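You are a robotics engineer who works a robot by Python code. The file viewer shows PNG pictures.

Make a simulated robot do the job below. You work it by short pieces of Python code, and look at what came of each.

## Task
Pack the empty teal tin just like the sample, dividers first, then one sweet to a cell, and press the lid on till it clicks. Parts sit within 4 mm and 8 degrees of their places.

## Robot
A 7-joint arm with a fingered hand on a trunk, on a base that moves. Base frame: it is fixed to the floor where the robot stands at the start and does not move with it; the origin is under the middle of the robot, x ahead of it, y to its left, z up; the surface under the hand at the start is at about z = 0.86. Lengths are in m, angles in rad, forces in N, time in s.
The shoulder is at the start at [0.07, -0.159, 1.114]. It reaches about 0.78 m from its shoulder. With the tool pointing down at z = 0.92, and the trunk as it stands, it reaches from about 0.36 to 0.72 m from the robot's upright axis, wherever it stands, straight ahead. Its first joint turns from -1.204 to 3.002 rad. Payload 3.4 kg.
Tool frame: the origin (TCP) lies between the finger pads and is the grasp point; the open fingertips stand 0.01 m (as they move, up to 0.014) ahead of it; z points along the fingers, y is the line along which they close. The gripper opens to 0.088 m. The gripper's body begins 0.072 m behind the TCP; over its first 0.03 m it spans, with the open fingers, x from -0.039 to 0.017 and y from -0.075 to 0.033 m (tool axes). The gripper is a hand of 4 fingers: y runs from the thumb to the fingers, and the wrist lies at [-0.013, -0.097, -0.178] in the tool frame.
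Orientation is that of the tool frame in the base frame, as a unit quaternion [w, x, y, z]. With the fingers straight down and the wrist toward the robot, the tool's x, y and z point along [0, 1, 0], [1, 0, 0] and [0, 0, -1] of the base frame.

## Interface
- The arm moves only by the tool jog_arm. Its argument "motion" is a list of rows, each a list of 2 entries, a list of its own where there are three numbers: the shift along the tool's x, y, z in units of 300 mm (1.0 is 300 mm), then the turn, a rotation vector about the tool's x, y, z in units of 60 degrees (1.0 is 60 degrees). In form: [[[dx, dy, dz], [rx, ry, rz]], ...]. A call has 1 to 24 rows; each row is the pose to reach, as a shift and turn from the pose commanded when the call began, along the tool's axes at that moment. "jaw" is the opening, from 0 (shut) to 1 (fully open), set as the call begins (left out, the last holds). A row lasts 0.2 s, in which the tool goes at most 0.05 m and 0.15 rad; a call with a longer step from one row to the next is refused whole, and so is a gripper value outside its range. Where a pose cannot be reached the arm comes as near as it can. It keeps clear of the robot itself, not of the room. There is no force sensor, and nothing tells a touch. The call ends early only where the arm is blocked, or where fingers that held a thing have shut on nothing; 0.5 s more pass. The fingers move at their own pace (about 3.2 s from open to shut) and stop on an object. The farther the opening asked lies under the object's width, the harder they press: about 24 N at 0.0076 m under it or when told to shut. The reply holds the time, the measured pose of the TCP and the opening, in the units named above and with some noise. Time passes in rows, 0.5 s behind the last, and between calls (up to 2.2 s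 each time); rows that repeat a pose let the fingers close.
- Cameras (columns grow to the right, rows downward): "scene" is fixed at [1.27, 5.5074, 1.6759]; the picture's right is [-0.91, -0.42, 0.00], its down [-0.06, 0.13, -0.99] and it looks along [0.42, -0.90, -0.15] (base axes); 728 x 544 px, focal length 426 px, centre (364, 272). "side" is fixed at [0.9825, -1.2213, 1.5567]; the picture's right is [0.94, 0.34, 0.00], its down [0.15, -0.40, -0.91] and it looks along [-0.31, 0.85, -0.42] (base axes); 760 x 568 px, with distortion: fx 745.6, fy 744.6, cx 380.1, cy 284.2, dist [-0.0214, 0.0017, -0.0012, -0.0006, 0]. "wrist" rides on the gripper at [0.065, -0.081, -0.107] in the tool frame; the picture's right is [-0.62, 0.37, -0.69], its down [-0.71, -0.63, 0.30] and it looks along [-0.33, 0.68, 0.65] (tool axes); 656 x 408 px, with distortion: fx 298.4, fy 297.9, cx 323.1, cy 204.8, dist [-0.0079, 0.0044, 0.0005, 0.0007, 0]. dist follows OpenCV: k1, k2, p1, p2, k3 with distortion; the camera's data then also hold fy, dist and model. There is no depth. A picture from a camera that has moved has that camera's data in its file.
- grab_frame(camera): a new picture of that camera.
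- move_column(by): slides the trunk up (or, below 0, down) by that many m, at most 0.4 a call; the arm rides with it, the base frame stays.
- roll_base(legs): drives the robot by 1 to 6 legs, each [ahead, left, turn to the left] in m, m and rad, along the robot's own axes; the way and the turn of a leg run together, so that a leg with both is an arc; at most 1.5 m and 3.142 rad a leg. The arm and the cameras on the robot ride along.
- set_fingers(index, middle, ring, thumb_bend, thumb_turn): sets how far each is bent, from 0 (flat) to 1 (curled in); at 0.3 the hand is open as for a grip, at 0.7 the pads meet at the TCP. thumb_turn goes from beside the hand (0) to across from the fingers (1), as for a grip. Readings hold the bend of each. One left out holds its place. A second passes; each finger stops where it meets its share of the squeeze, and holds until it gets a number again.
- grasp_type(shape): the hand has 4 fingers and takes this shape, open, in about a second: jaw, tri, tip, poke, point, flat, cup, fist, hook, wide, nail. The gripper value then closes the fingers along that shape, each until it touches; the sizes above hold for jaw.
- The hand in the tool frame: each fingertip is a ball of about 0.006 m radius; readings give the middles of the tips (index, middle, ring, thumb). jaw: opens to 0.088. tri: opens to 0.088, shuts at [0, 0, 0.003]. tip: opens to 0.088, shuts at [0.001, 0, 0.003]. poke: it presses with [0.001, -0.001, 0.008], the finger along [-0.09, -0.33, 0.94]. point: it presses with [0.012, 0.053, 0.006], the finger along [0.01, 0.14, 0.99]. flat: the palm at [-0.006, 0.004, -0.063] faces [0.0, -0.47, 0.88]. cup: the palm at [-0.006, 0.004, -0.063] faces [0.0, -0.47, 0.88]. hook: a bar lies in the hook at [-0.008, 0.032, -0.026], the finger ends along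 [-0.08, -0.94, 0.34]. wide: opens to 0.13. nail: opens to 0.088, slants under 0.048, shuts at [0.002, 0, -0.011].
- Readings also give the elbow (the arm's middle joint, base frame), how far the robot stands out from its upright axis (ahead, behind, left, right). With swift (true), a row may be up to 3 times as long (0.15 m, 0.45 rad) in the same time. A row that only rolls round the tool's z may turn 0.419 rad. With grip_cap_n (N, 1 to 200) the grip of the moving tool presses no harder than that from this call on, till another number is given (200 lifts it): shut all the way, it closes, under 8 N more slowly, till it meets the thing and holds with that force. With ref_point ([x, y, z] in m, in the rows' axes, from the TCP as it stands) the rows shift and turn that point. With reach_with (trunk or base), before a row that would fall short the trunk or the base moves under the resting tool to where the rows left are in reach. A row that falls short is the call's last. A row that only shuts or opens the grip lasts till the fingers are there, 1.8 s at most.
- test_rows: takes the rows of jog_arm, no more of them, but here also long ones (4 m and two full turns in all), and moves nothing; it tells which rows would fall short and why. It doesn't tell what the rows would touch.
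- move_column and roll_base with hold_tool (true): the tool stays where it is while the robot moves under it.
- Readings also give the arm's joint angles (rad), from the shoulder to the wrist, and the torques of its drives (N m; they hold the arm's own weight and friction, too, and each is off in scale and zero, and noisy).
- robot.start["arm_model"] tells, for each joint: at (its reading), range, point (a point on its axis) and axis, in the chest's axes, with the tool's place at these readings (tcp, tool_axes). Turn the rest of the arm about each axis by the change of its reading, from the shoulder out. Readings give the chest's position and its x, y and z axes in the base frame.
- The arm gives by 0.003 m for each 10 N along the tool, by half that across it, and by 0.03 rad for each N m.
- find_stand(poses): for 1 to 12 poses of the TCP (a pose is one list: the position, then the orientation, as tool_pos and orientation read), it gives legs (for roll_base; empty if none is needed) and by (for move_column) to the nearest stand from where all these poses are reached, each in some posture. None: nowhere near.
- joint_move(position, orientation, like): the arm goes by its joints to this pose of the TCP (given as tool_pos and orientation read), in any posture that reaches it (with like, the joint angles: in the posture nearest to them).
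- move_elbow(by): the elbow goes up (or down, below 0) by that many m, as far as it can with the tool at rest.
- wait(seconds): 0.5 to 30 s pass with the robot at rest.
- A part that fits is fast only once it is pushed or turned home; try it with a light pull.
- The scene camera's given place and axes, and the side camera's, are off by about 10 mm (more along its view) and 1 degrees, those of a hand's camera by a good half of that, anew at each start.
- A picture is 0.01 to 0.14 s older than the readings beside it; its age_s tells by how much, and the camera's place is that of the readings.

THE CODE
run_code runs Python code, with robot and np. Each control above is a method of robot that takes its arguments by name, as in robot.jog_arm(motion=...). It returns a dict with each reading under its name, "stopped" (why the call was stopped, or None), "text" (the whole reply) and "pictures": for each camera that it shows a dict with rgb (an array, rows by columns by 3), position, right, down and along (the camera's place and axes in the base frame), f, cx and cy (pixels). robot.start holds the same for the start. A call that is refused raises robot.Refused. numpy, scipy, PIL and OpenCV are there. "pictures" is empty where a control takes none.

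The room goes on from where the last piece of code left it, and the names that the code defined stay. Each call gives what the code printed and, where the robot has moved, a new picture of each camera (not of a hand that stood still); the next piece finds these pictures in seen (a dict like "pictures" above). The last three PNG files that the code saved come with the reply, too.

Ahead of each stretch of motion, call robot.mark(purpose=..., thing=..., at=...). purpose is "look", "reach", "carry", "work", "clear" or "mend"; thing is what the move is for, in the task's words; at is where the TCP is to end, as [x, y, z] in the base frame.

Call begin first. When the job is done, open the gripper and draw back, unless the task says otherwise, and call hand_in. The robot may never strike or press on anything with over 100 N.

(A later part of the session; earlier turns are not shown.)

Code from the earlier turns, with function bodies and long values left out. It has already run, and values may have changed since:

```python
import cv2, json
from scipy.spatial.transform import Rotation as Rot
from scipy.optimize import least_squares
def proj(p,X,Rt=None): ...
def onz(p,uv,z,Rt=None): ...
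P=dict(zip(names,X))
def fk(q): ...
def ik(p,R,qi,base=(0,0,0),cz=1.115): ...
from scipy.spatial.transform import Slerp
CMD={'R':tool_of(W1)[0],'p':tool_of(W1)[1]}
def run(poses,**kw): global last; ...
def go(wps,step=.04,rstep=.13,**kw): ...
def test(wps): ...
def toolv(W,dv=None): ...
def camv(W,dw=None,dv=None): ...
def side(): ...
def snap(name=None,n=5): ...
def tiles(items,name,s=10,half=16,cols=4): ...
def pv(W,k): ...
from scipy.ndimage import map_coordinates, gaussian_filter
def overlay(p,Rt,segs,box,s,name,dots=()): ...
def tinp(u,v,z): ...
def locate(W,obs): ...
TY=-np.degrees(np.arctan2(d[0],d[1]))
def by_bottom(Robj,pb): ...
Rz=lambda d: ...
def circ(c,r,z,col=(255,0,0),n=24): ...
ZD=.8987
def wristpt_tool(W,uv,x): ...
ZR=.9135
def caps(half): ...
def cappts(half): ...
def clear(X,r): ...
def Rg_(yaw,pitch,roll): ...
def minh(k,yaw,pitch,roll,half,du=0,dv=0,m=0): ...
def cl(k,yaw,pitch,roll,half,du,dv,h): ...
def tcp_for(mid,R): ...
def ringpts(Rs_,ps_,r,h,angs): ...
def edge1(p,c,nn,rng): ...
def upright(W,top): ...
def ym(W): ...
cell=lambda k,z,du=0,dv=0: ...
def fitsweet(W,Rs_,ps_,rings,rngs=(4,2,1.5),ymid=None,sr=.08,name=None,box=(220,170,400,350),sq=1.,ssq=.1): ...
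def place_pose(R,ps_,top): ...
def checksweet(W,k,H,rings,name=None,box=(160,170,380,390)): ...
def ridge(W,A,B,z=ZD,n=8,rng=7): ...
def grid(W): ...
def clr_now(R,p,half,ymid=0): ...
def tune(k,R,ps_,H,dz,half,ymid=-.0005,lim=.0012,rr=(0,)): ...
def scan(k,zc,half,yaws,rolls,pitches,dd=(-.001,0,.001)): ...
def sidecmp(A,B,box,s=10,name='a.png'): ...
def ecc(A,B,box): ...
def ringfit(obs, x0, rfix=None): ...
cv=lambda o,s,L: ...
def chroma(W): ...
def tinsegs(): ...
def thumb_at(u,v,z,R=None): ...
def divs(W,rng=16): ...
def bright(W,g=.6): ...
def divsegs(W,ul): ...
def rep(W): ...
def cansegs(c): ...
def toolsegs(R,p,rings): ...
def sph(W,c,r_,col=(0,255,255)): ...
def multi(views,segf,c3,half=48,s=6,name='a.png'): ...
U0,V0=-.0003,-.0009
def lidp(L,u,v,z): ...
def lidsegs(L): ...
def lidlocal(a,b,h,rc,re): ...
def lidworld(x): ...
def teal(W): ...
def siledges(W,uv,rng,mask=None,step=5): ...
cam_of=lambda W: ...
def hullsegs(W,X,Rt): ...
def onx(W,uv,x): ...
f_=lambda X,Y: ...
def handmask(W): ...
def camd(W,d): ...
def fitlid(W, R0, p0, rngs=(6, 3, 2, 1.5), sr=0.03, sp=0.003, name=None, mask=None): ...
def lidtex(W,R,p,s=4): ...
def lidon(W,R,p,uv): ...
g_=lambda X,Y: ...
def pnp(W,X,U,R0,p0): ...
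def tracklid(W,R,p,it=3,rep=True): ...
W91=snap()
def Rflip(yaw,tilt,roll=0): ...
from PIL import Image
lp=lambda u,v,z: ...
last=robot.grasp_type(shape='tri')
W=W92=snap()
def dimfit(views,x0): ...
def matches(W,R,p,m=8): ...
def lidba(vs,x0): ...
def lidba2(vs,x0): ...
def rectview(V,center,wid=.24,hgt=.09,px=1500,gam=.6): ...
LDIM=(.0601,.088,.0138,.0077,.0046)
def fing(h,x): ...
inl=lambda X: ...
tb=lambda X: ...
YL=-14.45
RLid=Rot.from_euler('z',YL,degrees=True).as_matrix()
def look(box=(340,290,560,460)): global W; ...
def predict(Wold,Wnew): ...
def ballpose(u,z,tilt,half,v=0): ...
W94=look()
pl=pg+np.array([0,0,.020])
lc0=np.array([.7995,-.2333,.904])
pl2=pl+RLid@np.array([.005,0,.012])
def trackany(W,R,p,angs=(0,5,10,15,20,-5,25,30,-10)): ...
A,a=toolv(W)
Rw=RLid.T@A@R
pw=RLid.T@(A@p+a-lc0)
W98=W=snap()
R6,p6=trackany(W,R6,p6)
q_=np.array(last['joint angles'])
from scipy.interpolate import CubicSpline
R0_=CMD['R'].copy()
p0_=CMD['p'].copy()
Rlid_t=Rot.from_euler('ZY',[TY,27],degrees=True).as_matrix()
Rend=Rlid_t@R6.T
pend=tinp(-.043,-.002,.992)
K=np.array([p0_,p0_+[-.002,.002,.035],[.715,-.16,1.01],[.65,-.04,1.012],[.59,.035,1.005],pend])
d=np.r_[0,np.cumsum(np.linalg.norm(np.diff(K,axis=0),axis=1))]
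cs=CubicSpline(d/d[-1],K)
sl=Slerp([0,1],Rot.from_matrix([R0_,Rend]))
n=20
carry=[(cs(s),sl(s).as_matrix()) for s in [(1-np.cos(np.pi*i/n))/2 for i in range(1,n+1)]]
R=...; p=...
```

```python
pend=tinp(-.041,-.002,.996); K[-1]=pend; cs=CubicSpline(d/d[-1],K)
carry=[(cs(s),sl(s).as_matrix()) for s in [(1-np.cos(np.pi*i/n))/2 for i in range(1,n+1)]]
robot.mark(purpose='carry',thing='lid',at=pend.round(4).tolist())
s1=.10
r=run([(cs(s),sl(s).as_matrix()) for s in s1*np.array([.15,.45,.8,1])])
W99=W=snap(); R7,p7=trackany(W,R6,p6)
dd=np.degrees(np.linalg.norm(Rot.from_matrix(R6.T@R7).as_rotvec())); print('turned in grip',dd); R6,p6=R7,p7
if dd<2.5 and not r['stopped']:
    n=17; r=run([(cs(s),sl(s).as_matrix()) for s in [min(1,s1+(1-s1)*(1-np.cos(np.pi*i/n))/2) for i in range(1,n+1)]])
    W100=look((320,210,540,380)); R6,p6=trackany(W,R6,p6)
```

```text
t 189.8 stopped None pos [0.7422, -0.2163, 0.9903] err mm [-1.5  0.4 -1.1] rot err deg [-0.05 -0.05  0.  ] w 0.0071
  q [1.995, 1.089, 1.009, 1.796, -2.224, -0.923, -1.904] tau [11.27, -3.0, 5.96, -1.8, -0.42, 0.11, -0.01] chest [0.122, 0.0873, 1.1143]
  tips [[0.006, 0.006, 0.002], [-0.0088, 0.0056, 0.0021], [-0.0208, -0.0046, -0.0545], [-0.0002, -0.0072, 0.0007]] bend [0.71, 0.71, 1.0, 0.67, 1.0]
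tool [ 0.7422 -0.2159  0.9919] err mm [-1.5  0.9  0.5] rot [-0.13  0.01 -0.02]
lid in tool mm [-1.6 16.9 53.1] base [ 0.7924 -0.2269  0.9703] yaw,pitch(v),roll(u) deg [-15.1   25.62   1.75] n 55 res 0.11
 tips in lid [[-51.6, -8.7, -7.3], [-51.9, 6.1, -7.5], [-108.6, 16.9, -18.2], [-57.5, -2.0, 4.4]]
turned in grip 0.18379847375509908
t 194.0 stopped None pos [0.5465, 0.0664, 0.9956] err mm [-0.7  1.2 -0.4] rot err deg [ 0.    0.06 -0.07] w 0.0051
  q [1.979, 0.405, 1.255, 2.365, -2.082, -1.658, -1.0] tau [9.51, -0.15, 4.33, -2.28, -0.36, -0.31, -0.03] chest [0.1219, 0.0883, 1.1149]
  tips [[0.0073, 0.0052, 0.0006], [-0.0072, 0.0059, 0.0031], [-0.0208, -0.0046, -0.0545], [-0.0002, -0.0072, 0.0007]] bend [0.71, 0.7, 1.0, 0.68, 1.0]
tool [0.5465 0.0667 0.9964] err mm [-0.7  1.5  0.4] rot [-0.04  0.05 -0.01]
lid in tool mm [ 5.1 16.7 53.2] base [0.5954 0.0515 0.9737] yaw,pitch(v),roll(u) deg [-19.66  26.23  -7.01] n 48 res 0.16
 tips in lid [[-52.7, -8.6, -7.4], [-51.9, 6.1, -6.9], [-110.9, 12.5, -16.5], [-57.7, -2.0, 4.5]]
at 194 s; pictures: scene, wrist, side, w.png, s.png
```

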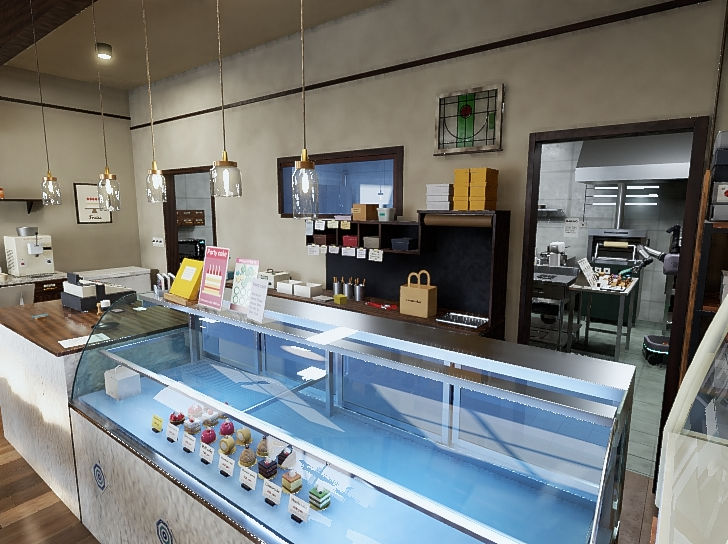

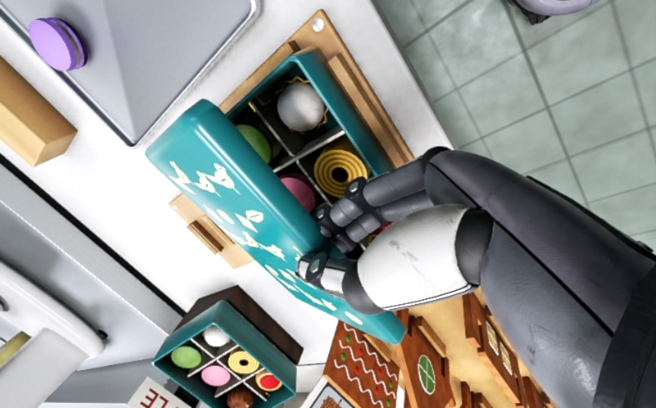

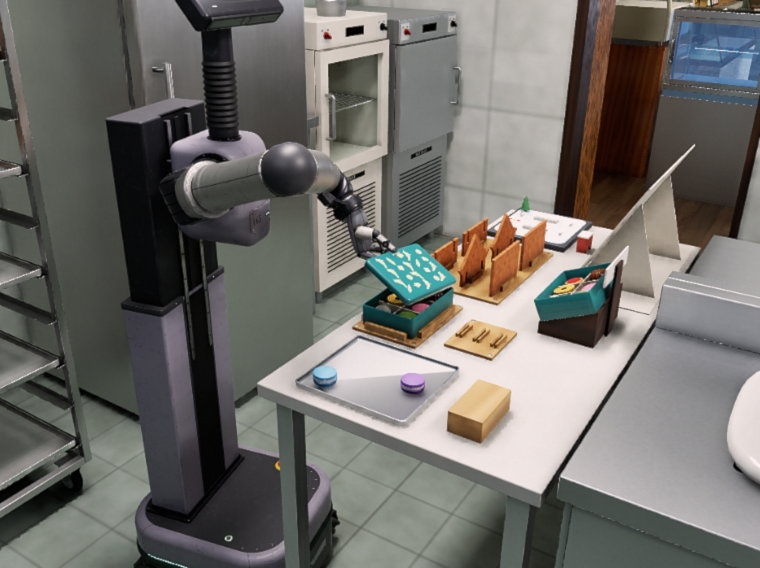

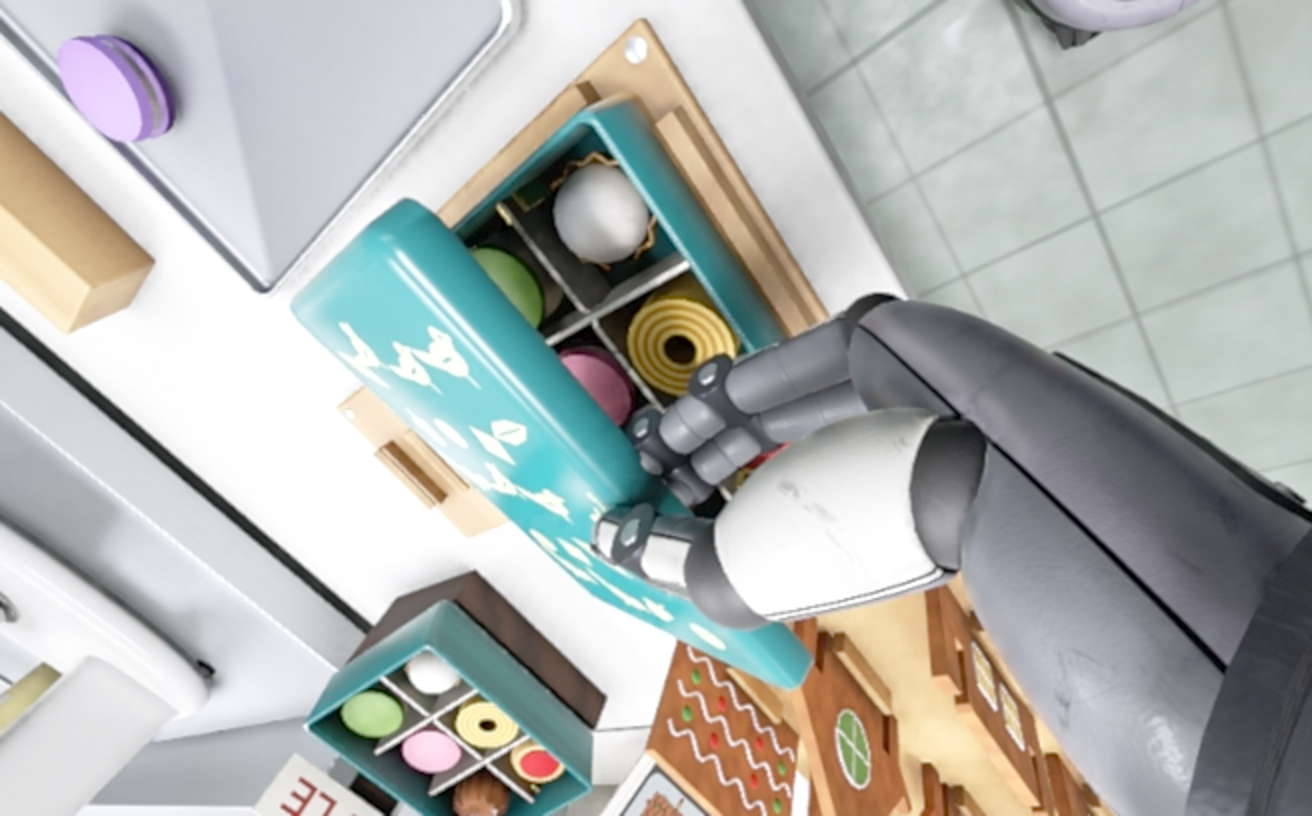

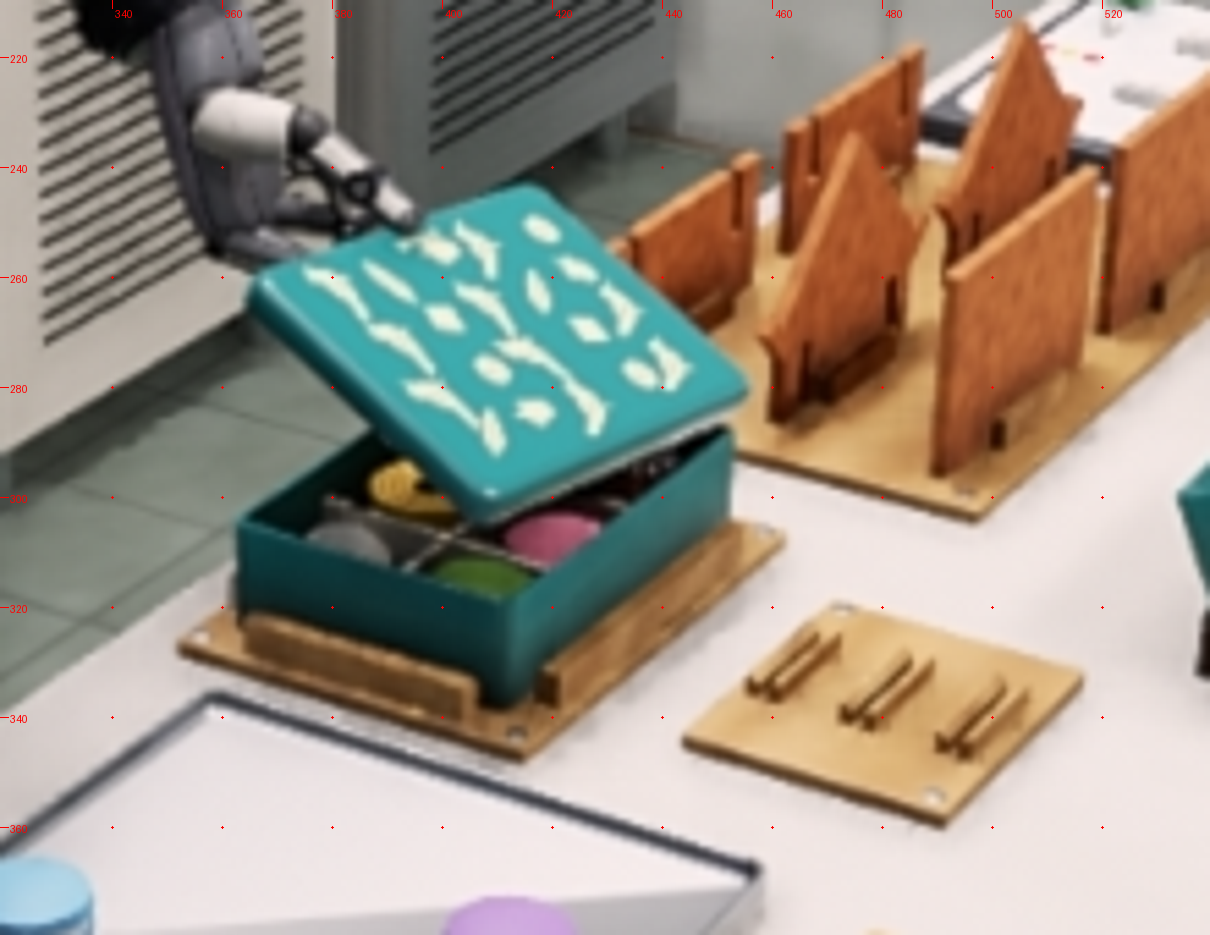

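```python
W101=W=snap(n=8); R6,p6=trackany(W,R6,p6)
ks=['scr_mm','rack_scr2','tray_pp','brd_mm','stand','purple']
tf=tiles([(W,pv(W,k),k) for k in ks],'t.png',cols=3)
overlay(bright(W),camv(W),tinsegs(),(215,0,425,215),5.5,'o.png')
# clean print of the lid from three views
Ts=[lidtex(V,*tracklid(V,*V['lid'],rep=False))[0].astype(float) for V in (W92,W94,W91)]
Image.fromarray(np.hstack(Ts).astype(np.uint8)).save('g.png')
```

```text
tool [0.5465 0.0667 0.9964] err mm [-0.7  1.5  0.4] rot [-0.04  0.05 -0.01]
lid in tool mm [ 5.1 16.7 53.2] base [0.5954 0.0515 0.9737] yaw,pitch(v),roll(u) deg [-19.66  26.25  -7.01] n 47 res 0.16
 tips in lid [[-52.7, -8.6, -7.4], [-51.9, 6.1, -6.9], [-110.9, 12.5, -16.5], [-57.7, -2.0, 4.4]]
at 194 s; pictures: t.png, o.png, g.png
```

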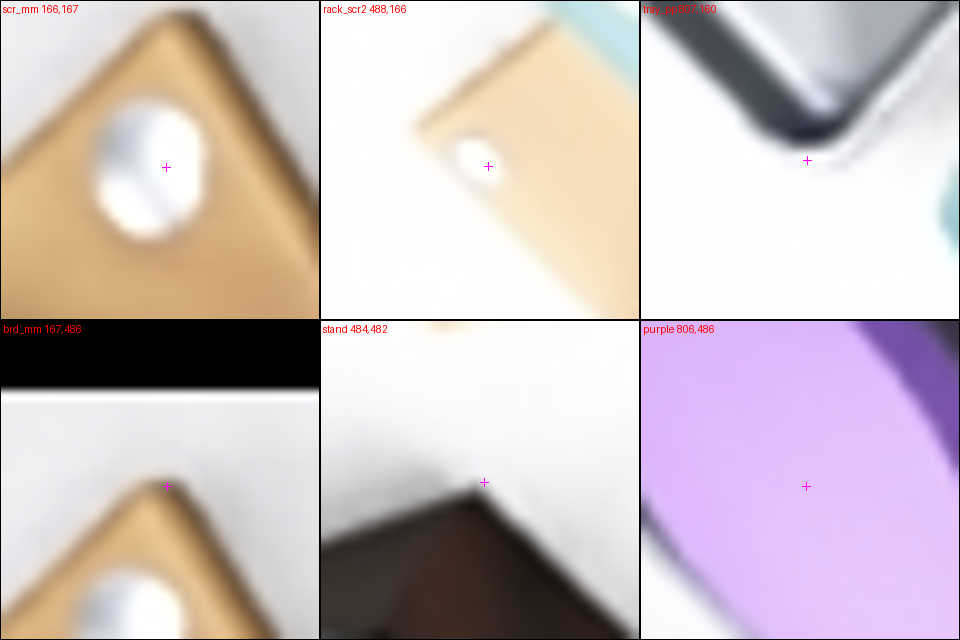

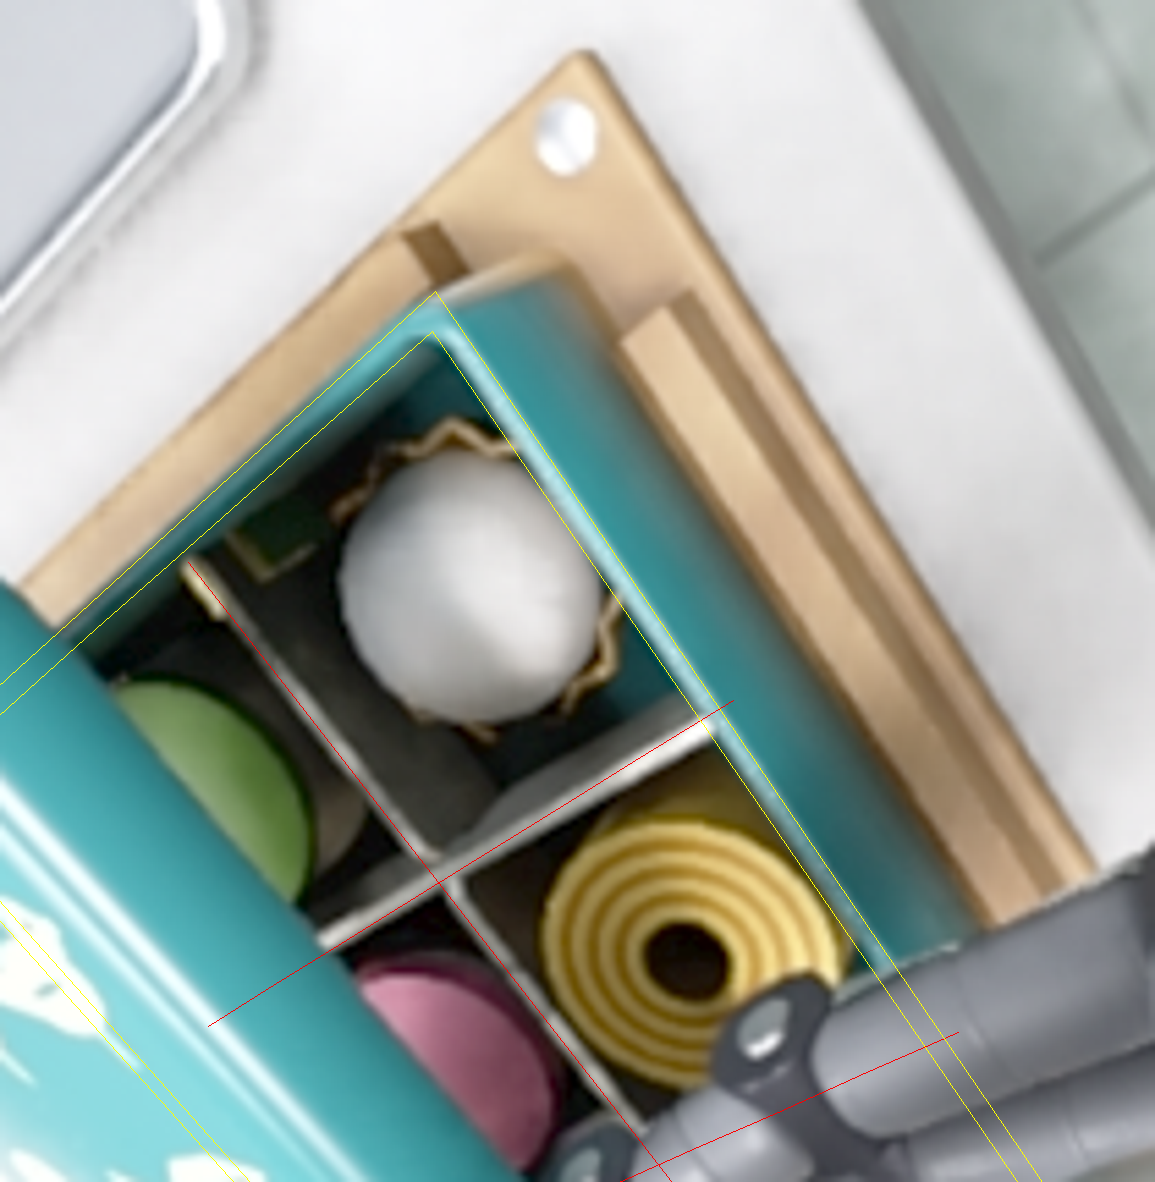

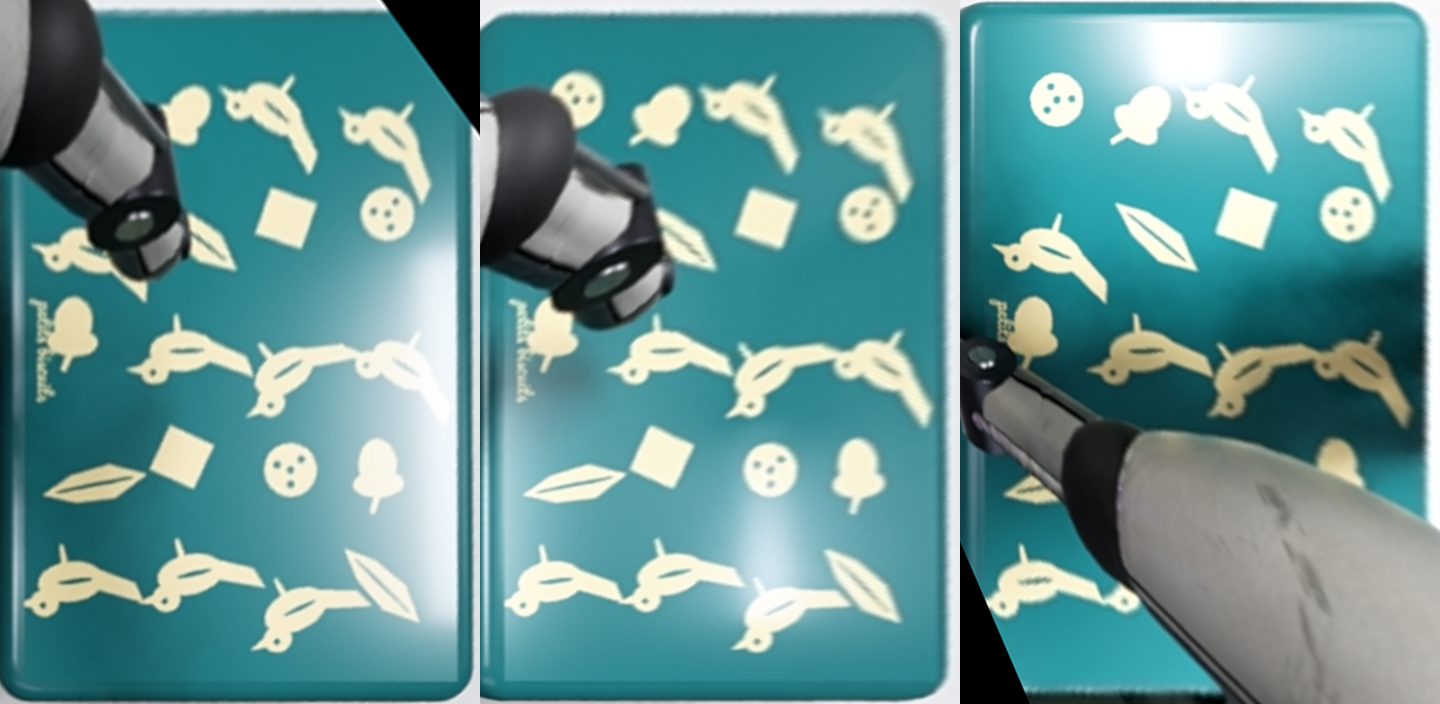

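```python
from scipy.ndimage import grey_opening, label
def cream(T):
    Rr=T[...,0]; bg=gaussian_filter(grey_opening(Rr,size=(61,61)),8); fg=gaussian_filter(cv2.dilate(Rr,np.ones((41,41))),8)
    return (T[...,0]-T[...,2]>-8)&(Rr>.5*(bg+fg))
TEX=cream(Ts[1]); TEX[:310]=cream(Ts[2])[:310]; TEX[:290,215:]=cream(Ts[1])[:290,215:]; TEX[190:280,150:245]=cream(Ts[2])[190:280,150:245]; TEX[292:,:120]=cream(Ts[0])[292:,:120]; TEX[305:,:350]=cream(Ts[0])[305:,:350]
TEX[:68]=0;TEX[665:]=0;TEX[:,:22]=0;TEX[:,455:]=0
TEX=TEX.astype(np.float32); Image.fromarray((TEX*255).astype(np.uint8)).save('g.png')
SPT=[(97,99),(183,112),(280,115),(390,140),(386,214),(286,218),(196,237),(90,255),(72,330),(188,355),(285,372),(400,370),(95,482),(182,456),(290,470),(377,470),(75,582),(195,575),(295,612),(383,586)]
SX=np.array([[(i/4-60)/1000,(88-j/4)/1000,0] for i,j in SPT])
def sidematch(S,Rw,pw,m=3):
    sc=side(); C=np.array([[-.06,.088,0],[.06,.088,0],[.06,-.088,0],[-.06,-.088,0]]); uv=proj(S,C@Rw.T+pw,sc); s=6
    x0,y0=np.floor(uv.min(0))-16; x1,y1=np.ceil(uv.max(0))+16; w,h=int((x1-x0)*s),int((y1-y0)*s)
    H=cv2.getPerspectiveTransform(np.float32([[0,0],[480,0],[480,704],[0,704]]),np.float32((uv-[x0,y0])*s))
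    M=gaussian_filter(cv2.warpPerspective(TEX,H,(w,h)),.6*s)**.7
    gx,gy=np.meshgrid(np.arange(w)/s+x0,np.arange(h)/s+y0); I=cv2.remap(S['rgb'][...,0].astype(np.float32),gx.astype(np.float32),gy.astype(np.float32),cv2.INTER_CUBIC)
    X=[];U=[]; hh=5*s; mm=m*s
    for x,u in zip(SX,proj(S,SX@Rw.T+pw,sc)):
        i,j=((u-[x0,y0])*s).round().astype(int); hv=4*s
        c=cv2.matchTemplate(I[j-hv-mm:j+hv+mm+1,i-hh-mm:i+hh+mm+1],M[j-hv:j+hv+1,i-hh:i+hh+1],cv2.TM_CCOEFF_NORMED); b,a=np.unravel_index(c.argmax(),c.shape)
        if c.max()<.88 or not(0<a<2*mm and 0<b<2*mm): continue
        q=lambda l,c_,r_:.5*(l-r_)/(l-2*c_+r_)
        X.append(x);U.append(u+np.array([a-mm+q(*c[b,a-1:a+2]),b-mm+q(*c[b-1:b+2,a])])/s)
    return np.array(X),np.array(U)
RT=Rot.from_euler('z',TY,degrees=True).as_matrix()
def report(Rw,pw):
    o=tinp(U0,V0,ZR); R=RT.T@Rw; p=RT.T@(pw-o)
    print('lid vs tin: centre',np.round(p*1000,1),'yaw,roll(u),pitch(v)',np.round(Rot.from_matrix(R).as_euler('ZXY',degrees=True),2))
    C=np.array([[.0601,.088,-.0138],[.0601,-.088,-.0138],[-.0601,.088,-.0138],[-.0601,-.088,-.0138]])@R.T+p
    print('  skirt corners farL,farR,nearL,nearR',np.round(C*1000,1).tolist())
def both(W):
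    A,a=toolv(W); R,p=W['lid']; Rw,pw=A@R,A@p+a; report(Rw,pw)
    X,U=sidematch(W['side'],Rw,pw); D=U-proj(W['side'],X@Rw.T+pw,side()); print('  side n',len(X),'mean px',np.round(D.mean(0),2),'std',np.round(D.std(0),2))
    print('  tips vs tin',np.round((np.array(W['read']['fingertips'])@A.T+a-tinp(U0,V0,ZR))@RT*1000,1).tolist())
    return Rw,pw
locate(W,{'scr_mm':tf(149,169),'rack_scr2':tf(478,160),'stand':tf(478,484)})
grid(W)
Rw,pw=both(W)
overlay(W,camv(W),tinsegs(),(215,0,425,215),5.5,'o.png')
Lc=lidlocal(*LDIM); overlay(W['side'],side(),tinsegs()[7:]+hullsegs(W['side'],Lc@Rw.T+pw,side()),(350,235,470,350),10,'s.png')
```

```text
dv [ 0.4  0.3  0.4 -0.7  0.8 -0.1] res px 0.57 tool [0.5459 0.0675 0.9962]

lid vs tin: centre [ 8.5 -3.4 60.1] yaw,roll(u),pitch(v) [-3.95 -6.27 26.45]
  skirt corners farL,farR,nearL,nearR [[61.8, 76.3, 11.6], [49.8, -98.2, 30.8], [-45.1, 89.6, 64.8], [-57.2, -85.0, 84.0]]
  side n 20 mean px [ 0.25 -0.67] std [0.1 0.1]
  tips vs tin [[-42.3, -6.7, 77.7], [-40.3, 7.9, 76.3], [-96.7, 20.2, 93.1], [-41.0, 1.3, 89.8]]
at 194 s; pictures: g.png, o.png, s.png
```

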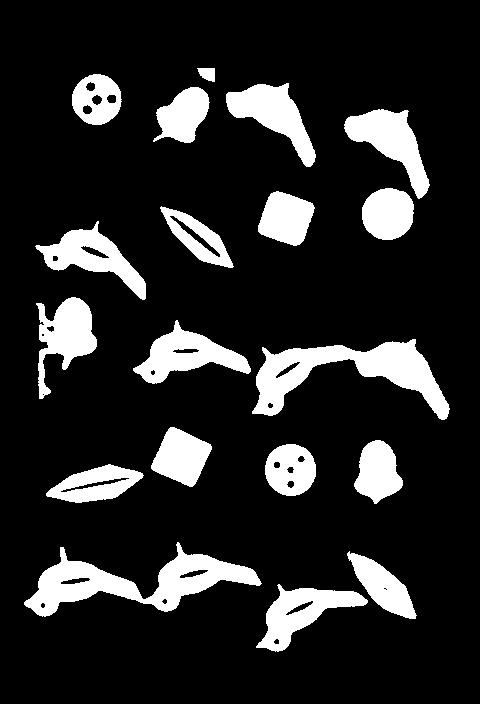

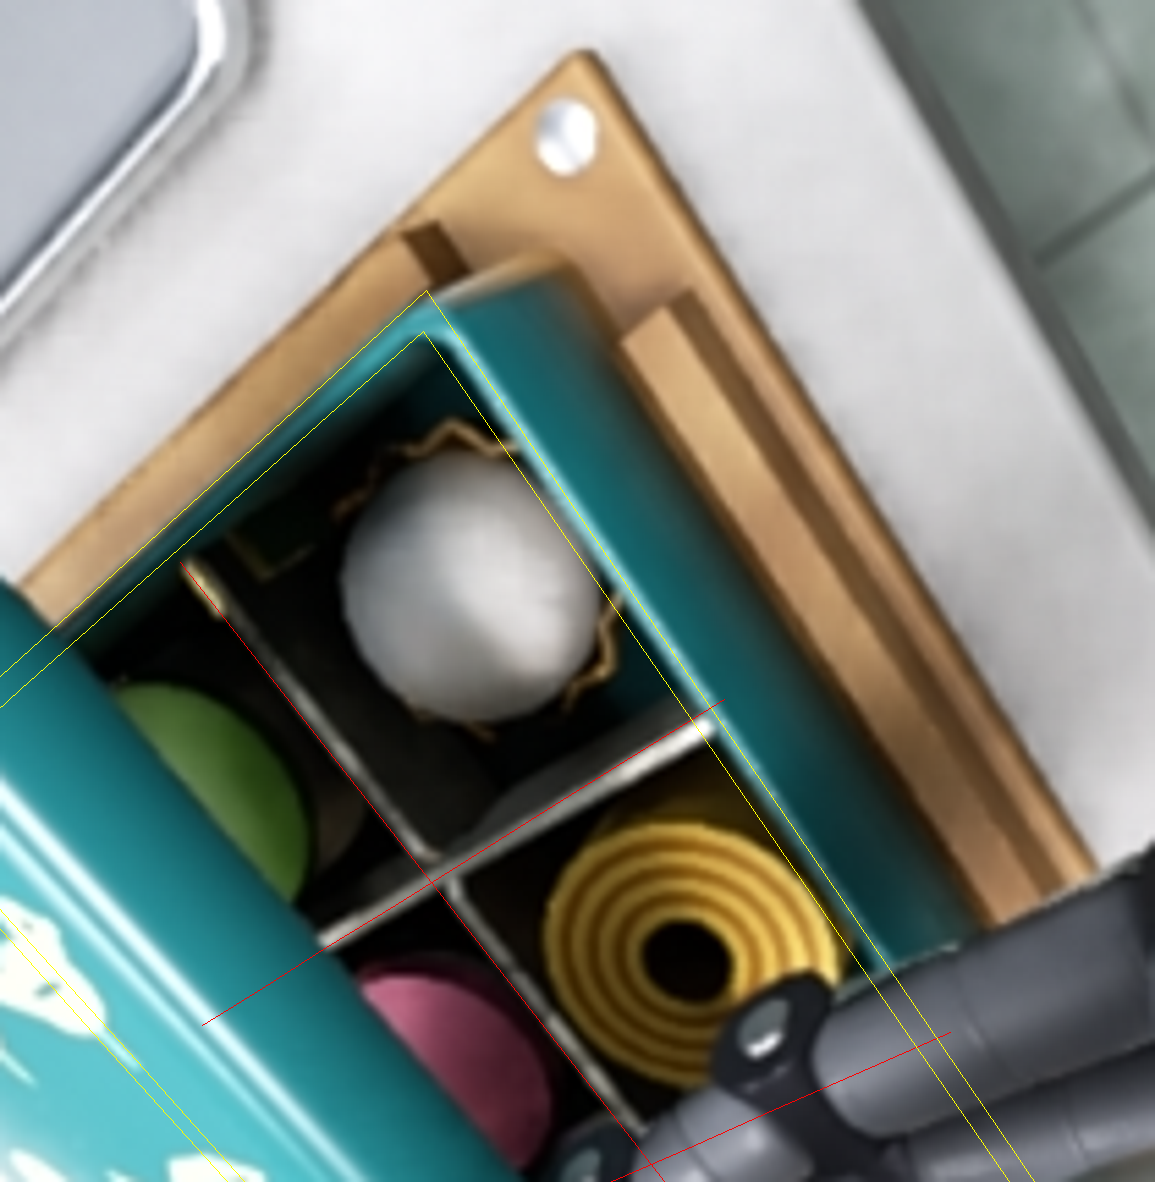

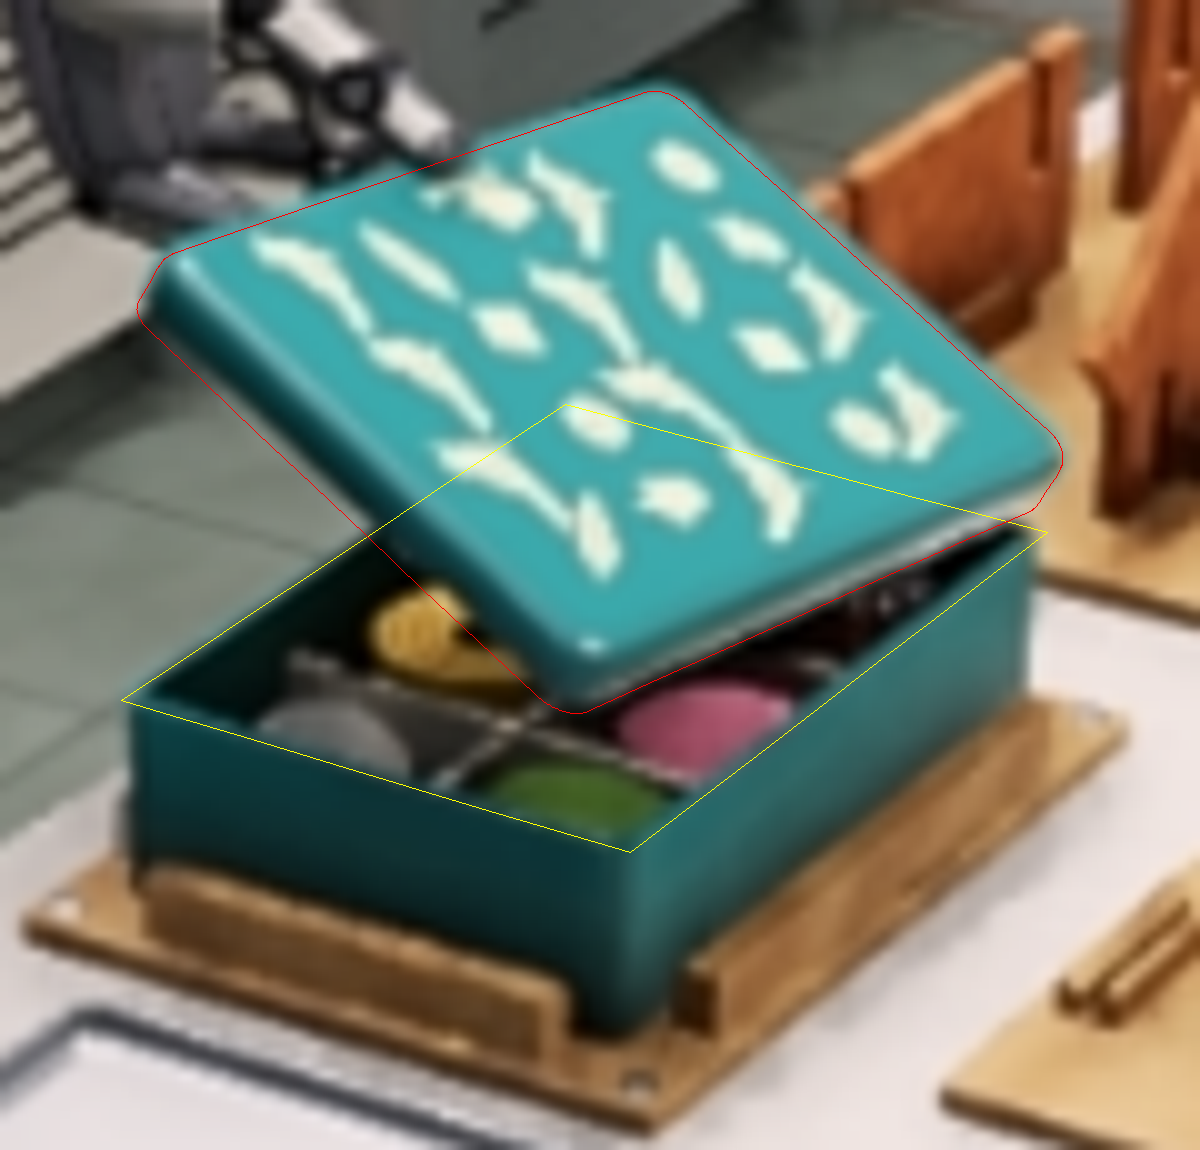

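```python
U0,V0=-.0012,-.0005; TEX[60:86,190:222]=0
def lidtarget(W,c,yaw,roll,pitch):
    R,p=W['lid']; A,a=toolv(W); Rc,pc=W['cmd']
    Rl=RT@Rot.from_euler('ZXY',[yaw,roll,pitch],degrees=True).as_matrix(); pl=tinp(U0,V0,ZR)+RT@np.array(c)/1000
    Rt=Rl@R.T; pt=pl-Rt@p
    return pt+pc-a, Rc@A.T@Rt
pa,Ra=lidtarget(W,(12,0,52),0,0,26.3); pb,Rb=lidtarget(W,(13.5,0,42),0,0,26.3)
robot.mark(purpose='carry',thing='lid',at=pb.round(4).tolist())
r=go([(pa,Ra),(pb,Rb)],step=.005,rstep=.035)
def meas(trk=trackany):
    global W,R6,p6
    W=snap(n=8); R6,p6=trk(W,R6,p6); Rw,pw=both(W)
    overlay(bright(W),camv(W),tinsegs()+hullsegs(W,Lc@Rw.T+pw,camv(W)),(130,10,430,260),4.4,'o.png',[pv(W,'scr_mm')])
    overlay(W['side'],side(),[],(335,235,470,350),9,'s.png'); return W
W102=meas()
```

```text
t 195.9 stopped None pos [0.5506, 0.062, 0.9782] err mm [ 0.1 -0.2  0.5] rot err deg [-0.31 -0.09 -0.23] w 0.0045
  q [1.939, 0.504, 1.187, 2.44, -2.271, -1.553, -0.976] tau [9.24, -0.1, 4.27, -1.79, -0.47, -0.26, -0.06] chest [0.1218, 0.0882, 1.1149]
  tips [[0.0069, 0.0062, 0.0015], [-0.0054, 0.0065, 0.0018], [-0.0208, -0.0046, -0.0545], [0.0013, -0.0061, 0.001]] bend [0.71, 0.7, 1.0, 0.68, 1.0]
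tool [0.5513 0.0616 0.9789] err mm [ 0.9 -0.6  1.1] rot [-0.35 -0.11 -0.16]
lid in tool mm [ 7.2 15.4 53.7] base [0.6021 0.0497 0.9577] yaw,pitch(v),roll(u) deg [-13.87  24.7    1.61] n 54 res 0.13
 tips in lid [[-51.9, -7.1, -7.8], [-53.3, 5.1, -8.2], [-111.8, 12.2, -15.7], [-57.1, -2.0, 3.6]]
lid vs tin: centre [17.2 -4.6 44.2] yaw,roll(u),pitch(v) [-1.97  1.46 24.71]
  skirt corners farL,farR,nearL,nearR [[69.0, 82.6, 8.8], [63.0, -93.3, 4.3], [-40.1, 85.0, 59.0], [-46.2, -90.8, 54.5]]
  side n 20 mean px [-0.34 -0.66] std [0.1 0.1]
  tips vs tin [[-33.5, -10.4, 58.6], [-34.4, 1.8, 59.1], [-90.5, 10.5, 76.9], [-33.2, -5.7, 71.2]]
at 196 s; pictures: scene, wrist, side, o.png, s.png
```

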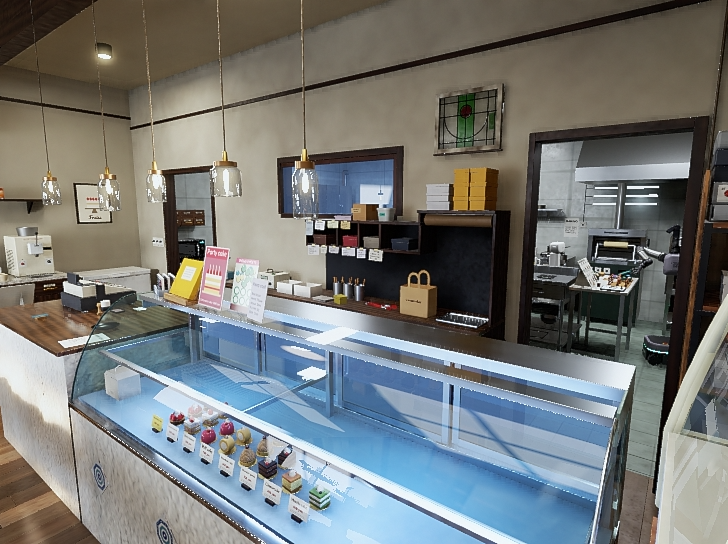

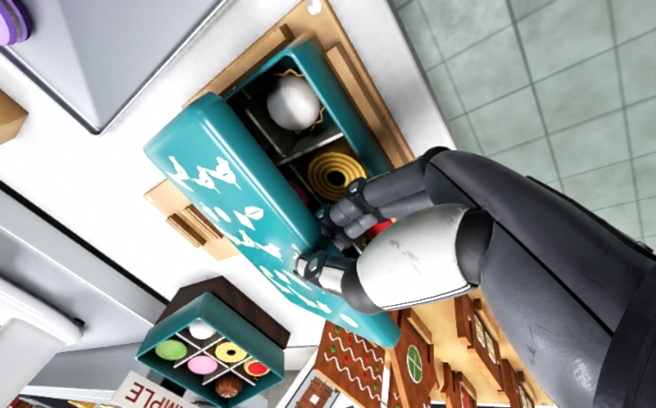

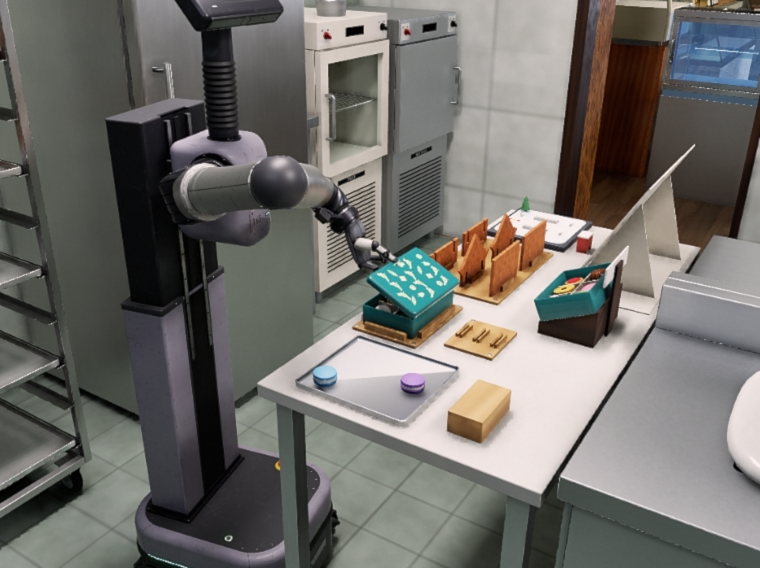

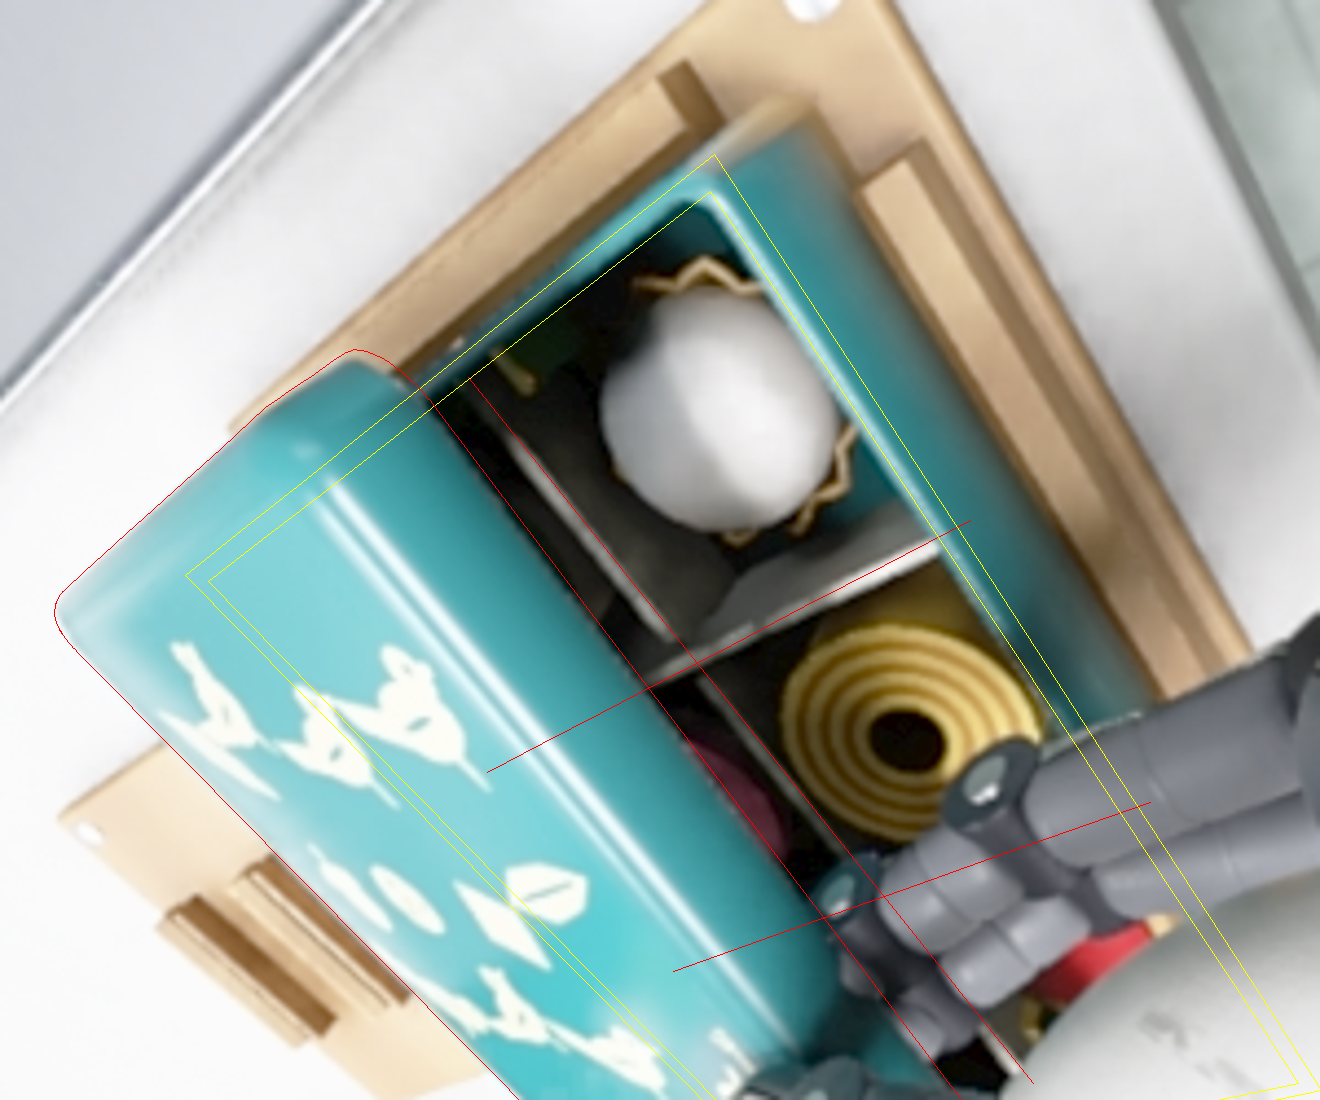

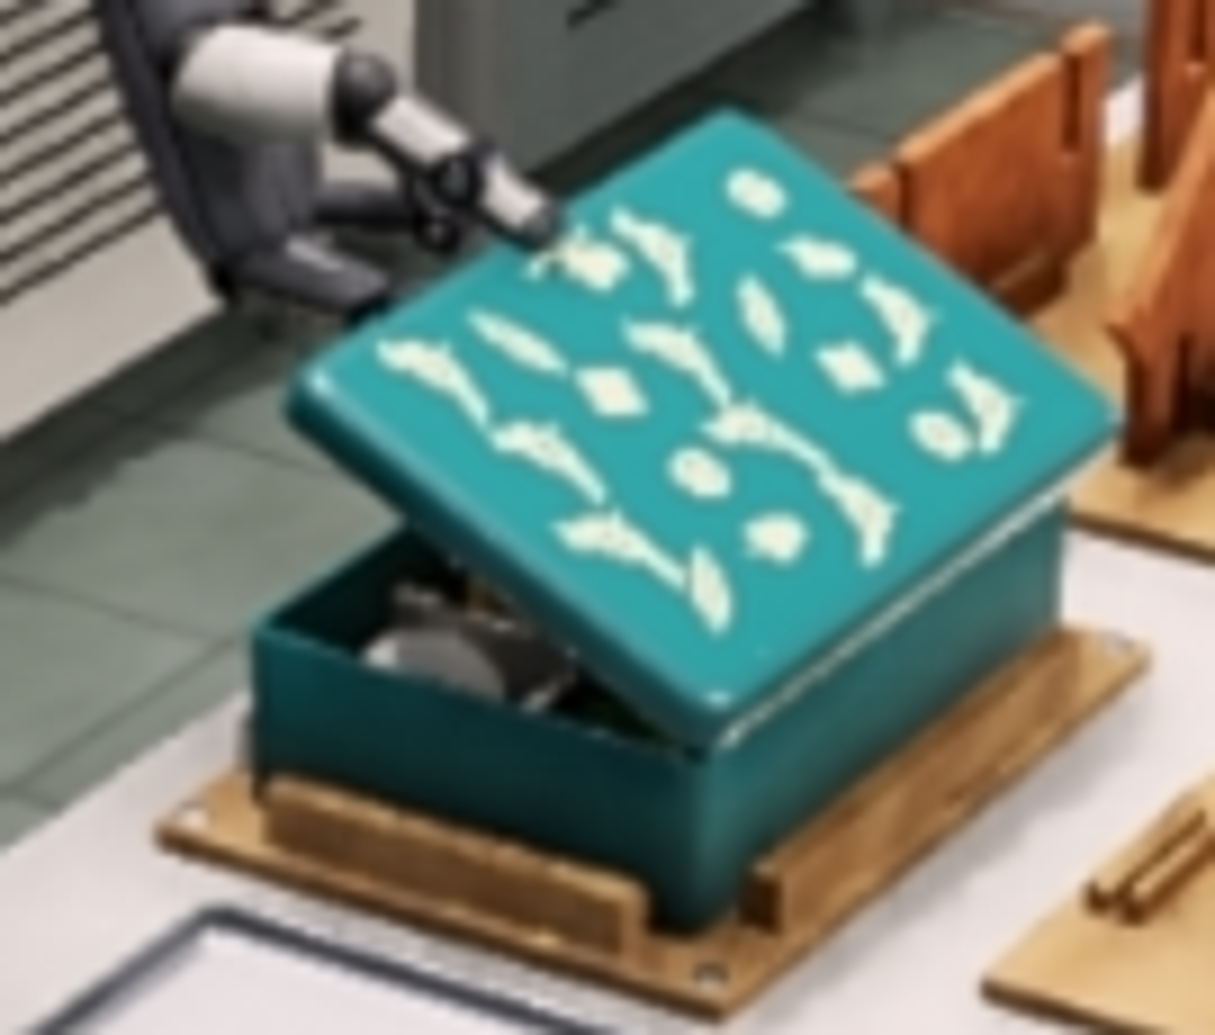

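```python
def px101(X,Y): return np.array([X/5.5+215-.5,Y/5.5-.5])
LM={'scr':(P['scr_mm'],.008),'barR':(onz(W101,px101(415,255),.883,camv(W101)),.007),'barN':(onz(W101,px101(645,330),.883,camv(W101)),.007),'rack':(P['rack_scr2'],.012),'tray':(onz(W101,(131,143),.872,camv(W101)),.012),'stand':(P['stand'],.02),
    'T_rim':(onz(W101,px101(440,325),ZR,camv(W101)),.005),'T_cross':(onz(W101,px101(441,872),ZD,camv(W101)),.007),'T_yel':(onz(W101,px101(686,960),.9035,camv(W101)),.009)}
def patch(V,X,h,n,Rt):
    a,b=np.meshgrid(np.linspace(-h,h,n),np.linspace(-h,h,n)); uv=proj(V,X+np.c_[a.ravel(),b.ravel(),0*a.ravel()],Rt).astype(np.float32).reshape(n,n,2)
    return np.sqrt(cv2.remap(V['rgb'],uv[...,0],uv[...,1],cv2.INTER_CUBIC).astype(np.float32)),(uv.min()>0 and uv[...,1].max()<407)
def autoloc(W,ref=None,thr=.85):
    ref=ref or W101; ob={}
    for k,(X,h) in LM.items():
        A,_=patch(ref,X,h,41,camv(ref)); B,ok=patch(W,X,h*1.6,65,camv(W)); ok=patch(W,X,h,41,camv(W))[1]
        c=cv2.matchTemplate(B,A,cv2.TM_CCOEFF_NORMED); b,a=np.unravel_index(c.argmax(),c.shape)
        if not ok or c.max()<thr or not(0<a<24 and 0<b<24): continue
        q=lambda l,c_,r_:.5*(l-r_)/(l-2*c_+r_)
        ob[k]=proj(W,X+np.array([a-12+q(*c[b,a-1:a+2]),b-12+q(*c[b-1:b+2,a]),0])*h/20,camv(W))[0]
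    X=np.array([LM[k][0] for k in ob]);U=np.array(list(ob.values()))
    f=lambda dv:np.r_[(proj(W,X,camv(W,None,dv))-U).ravel()/.3,dv[:3]/.002,(dv[3:]-W101['dv'][3:])/.0007]
    s=least_squares(f,np.zeros(6),x_scale=.001,loss='soft_l1',f_scale=1.5); W['dv']=s.x
    print('dv',np.round(s.x*1000,1),{k:np.round(e*.3,1).tolist() for k,e in zip(ob,s.fun[:-6].reshape(-1,2))})
autoloc(W); Rw,pw=both(W)
overlay(bright(W),camv(W),tinsegs(),(215,0,425,215),5.5,'o.png')
```

```text
dv [ 0.1  1.6  1.5 -1.3  1.2 -0.3] {'barN': [-0.2, -0.1], 'rack': [0.6, 0.2], 'tray': [-0.1, -0.1], 'stand': [-0.1, -0.1], 'T_yel': [0.3, 0.2]}
lid vs tin: centre [15.6 -3.7 43.8] yaw,roll(u),pitch(v) [-1.89  1.45 24.8 ]
  skirt corners farL,farR,nearL,nearR [[67.3, 83.6, 8.3], [61.5, -92.3, 3.9], [-41.8, 85.9, 58.7], [-47.6, -89.9, 54.3]]
  side n 20 mean px [ 0.09 -0.49] std [0.13 0.11]
  tips vs tin [[-35.0, -9.5, 58.3], [-36.0, 2.7, 58.9], [-92.0, 11.3, 76.7], [-34.7, -4.8, 71.0]]
at 196 s; pictures: o.png
```

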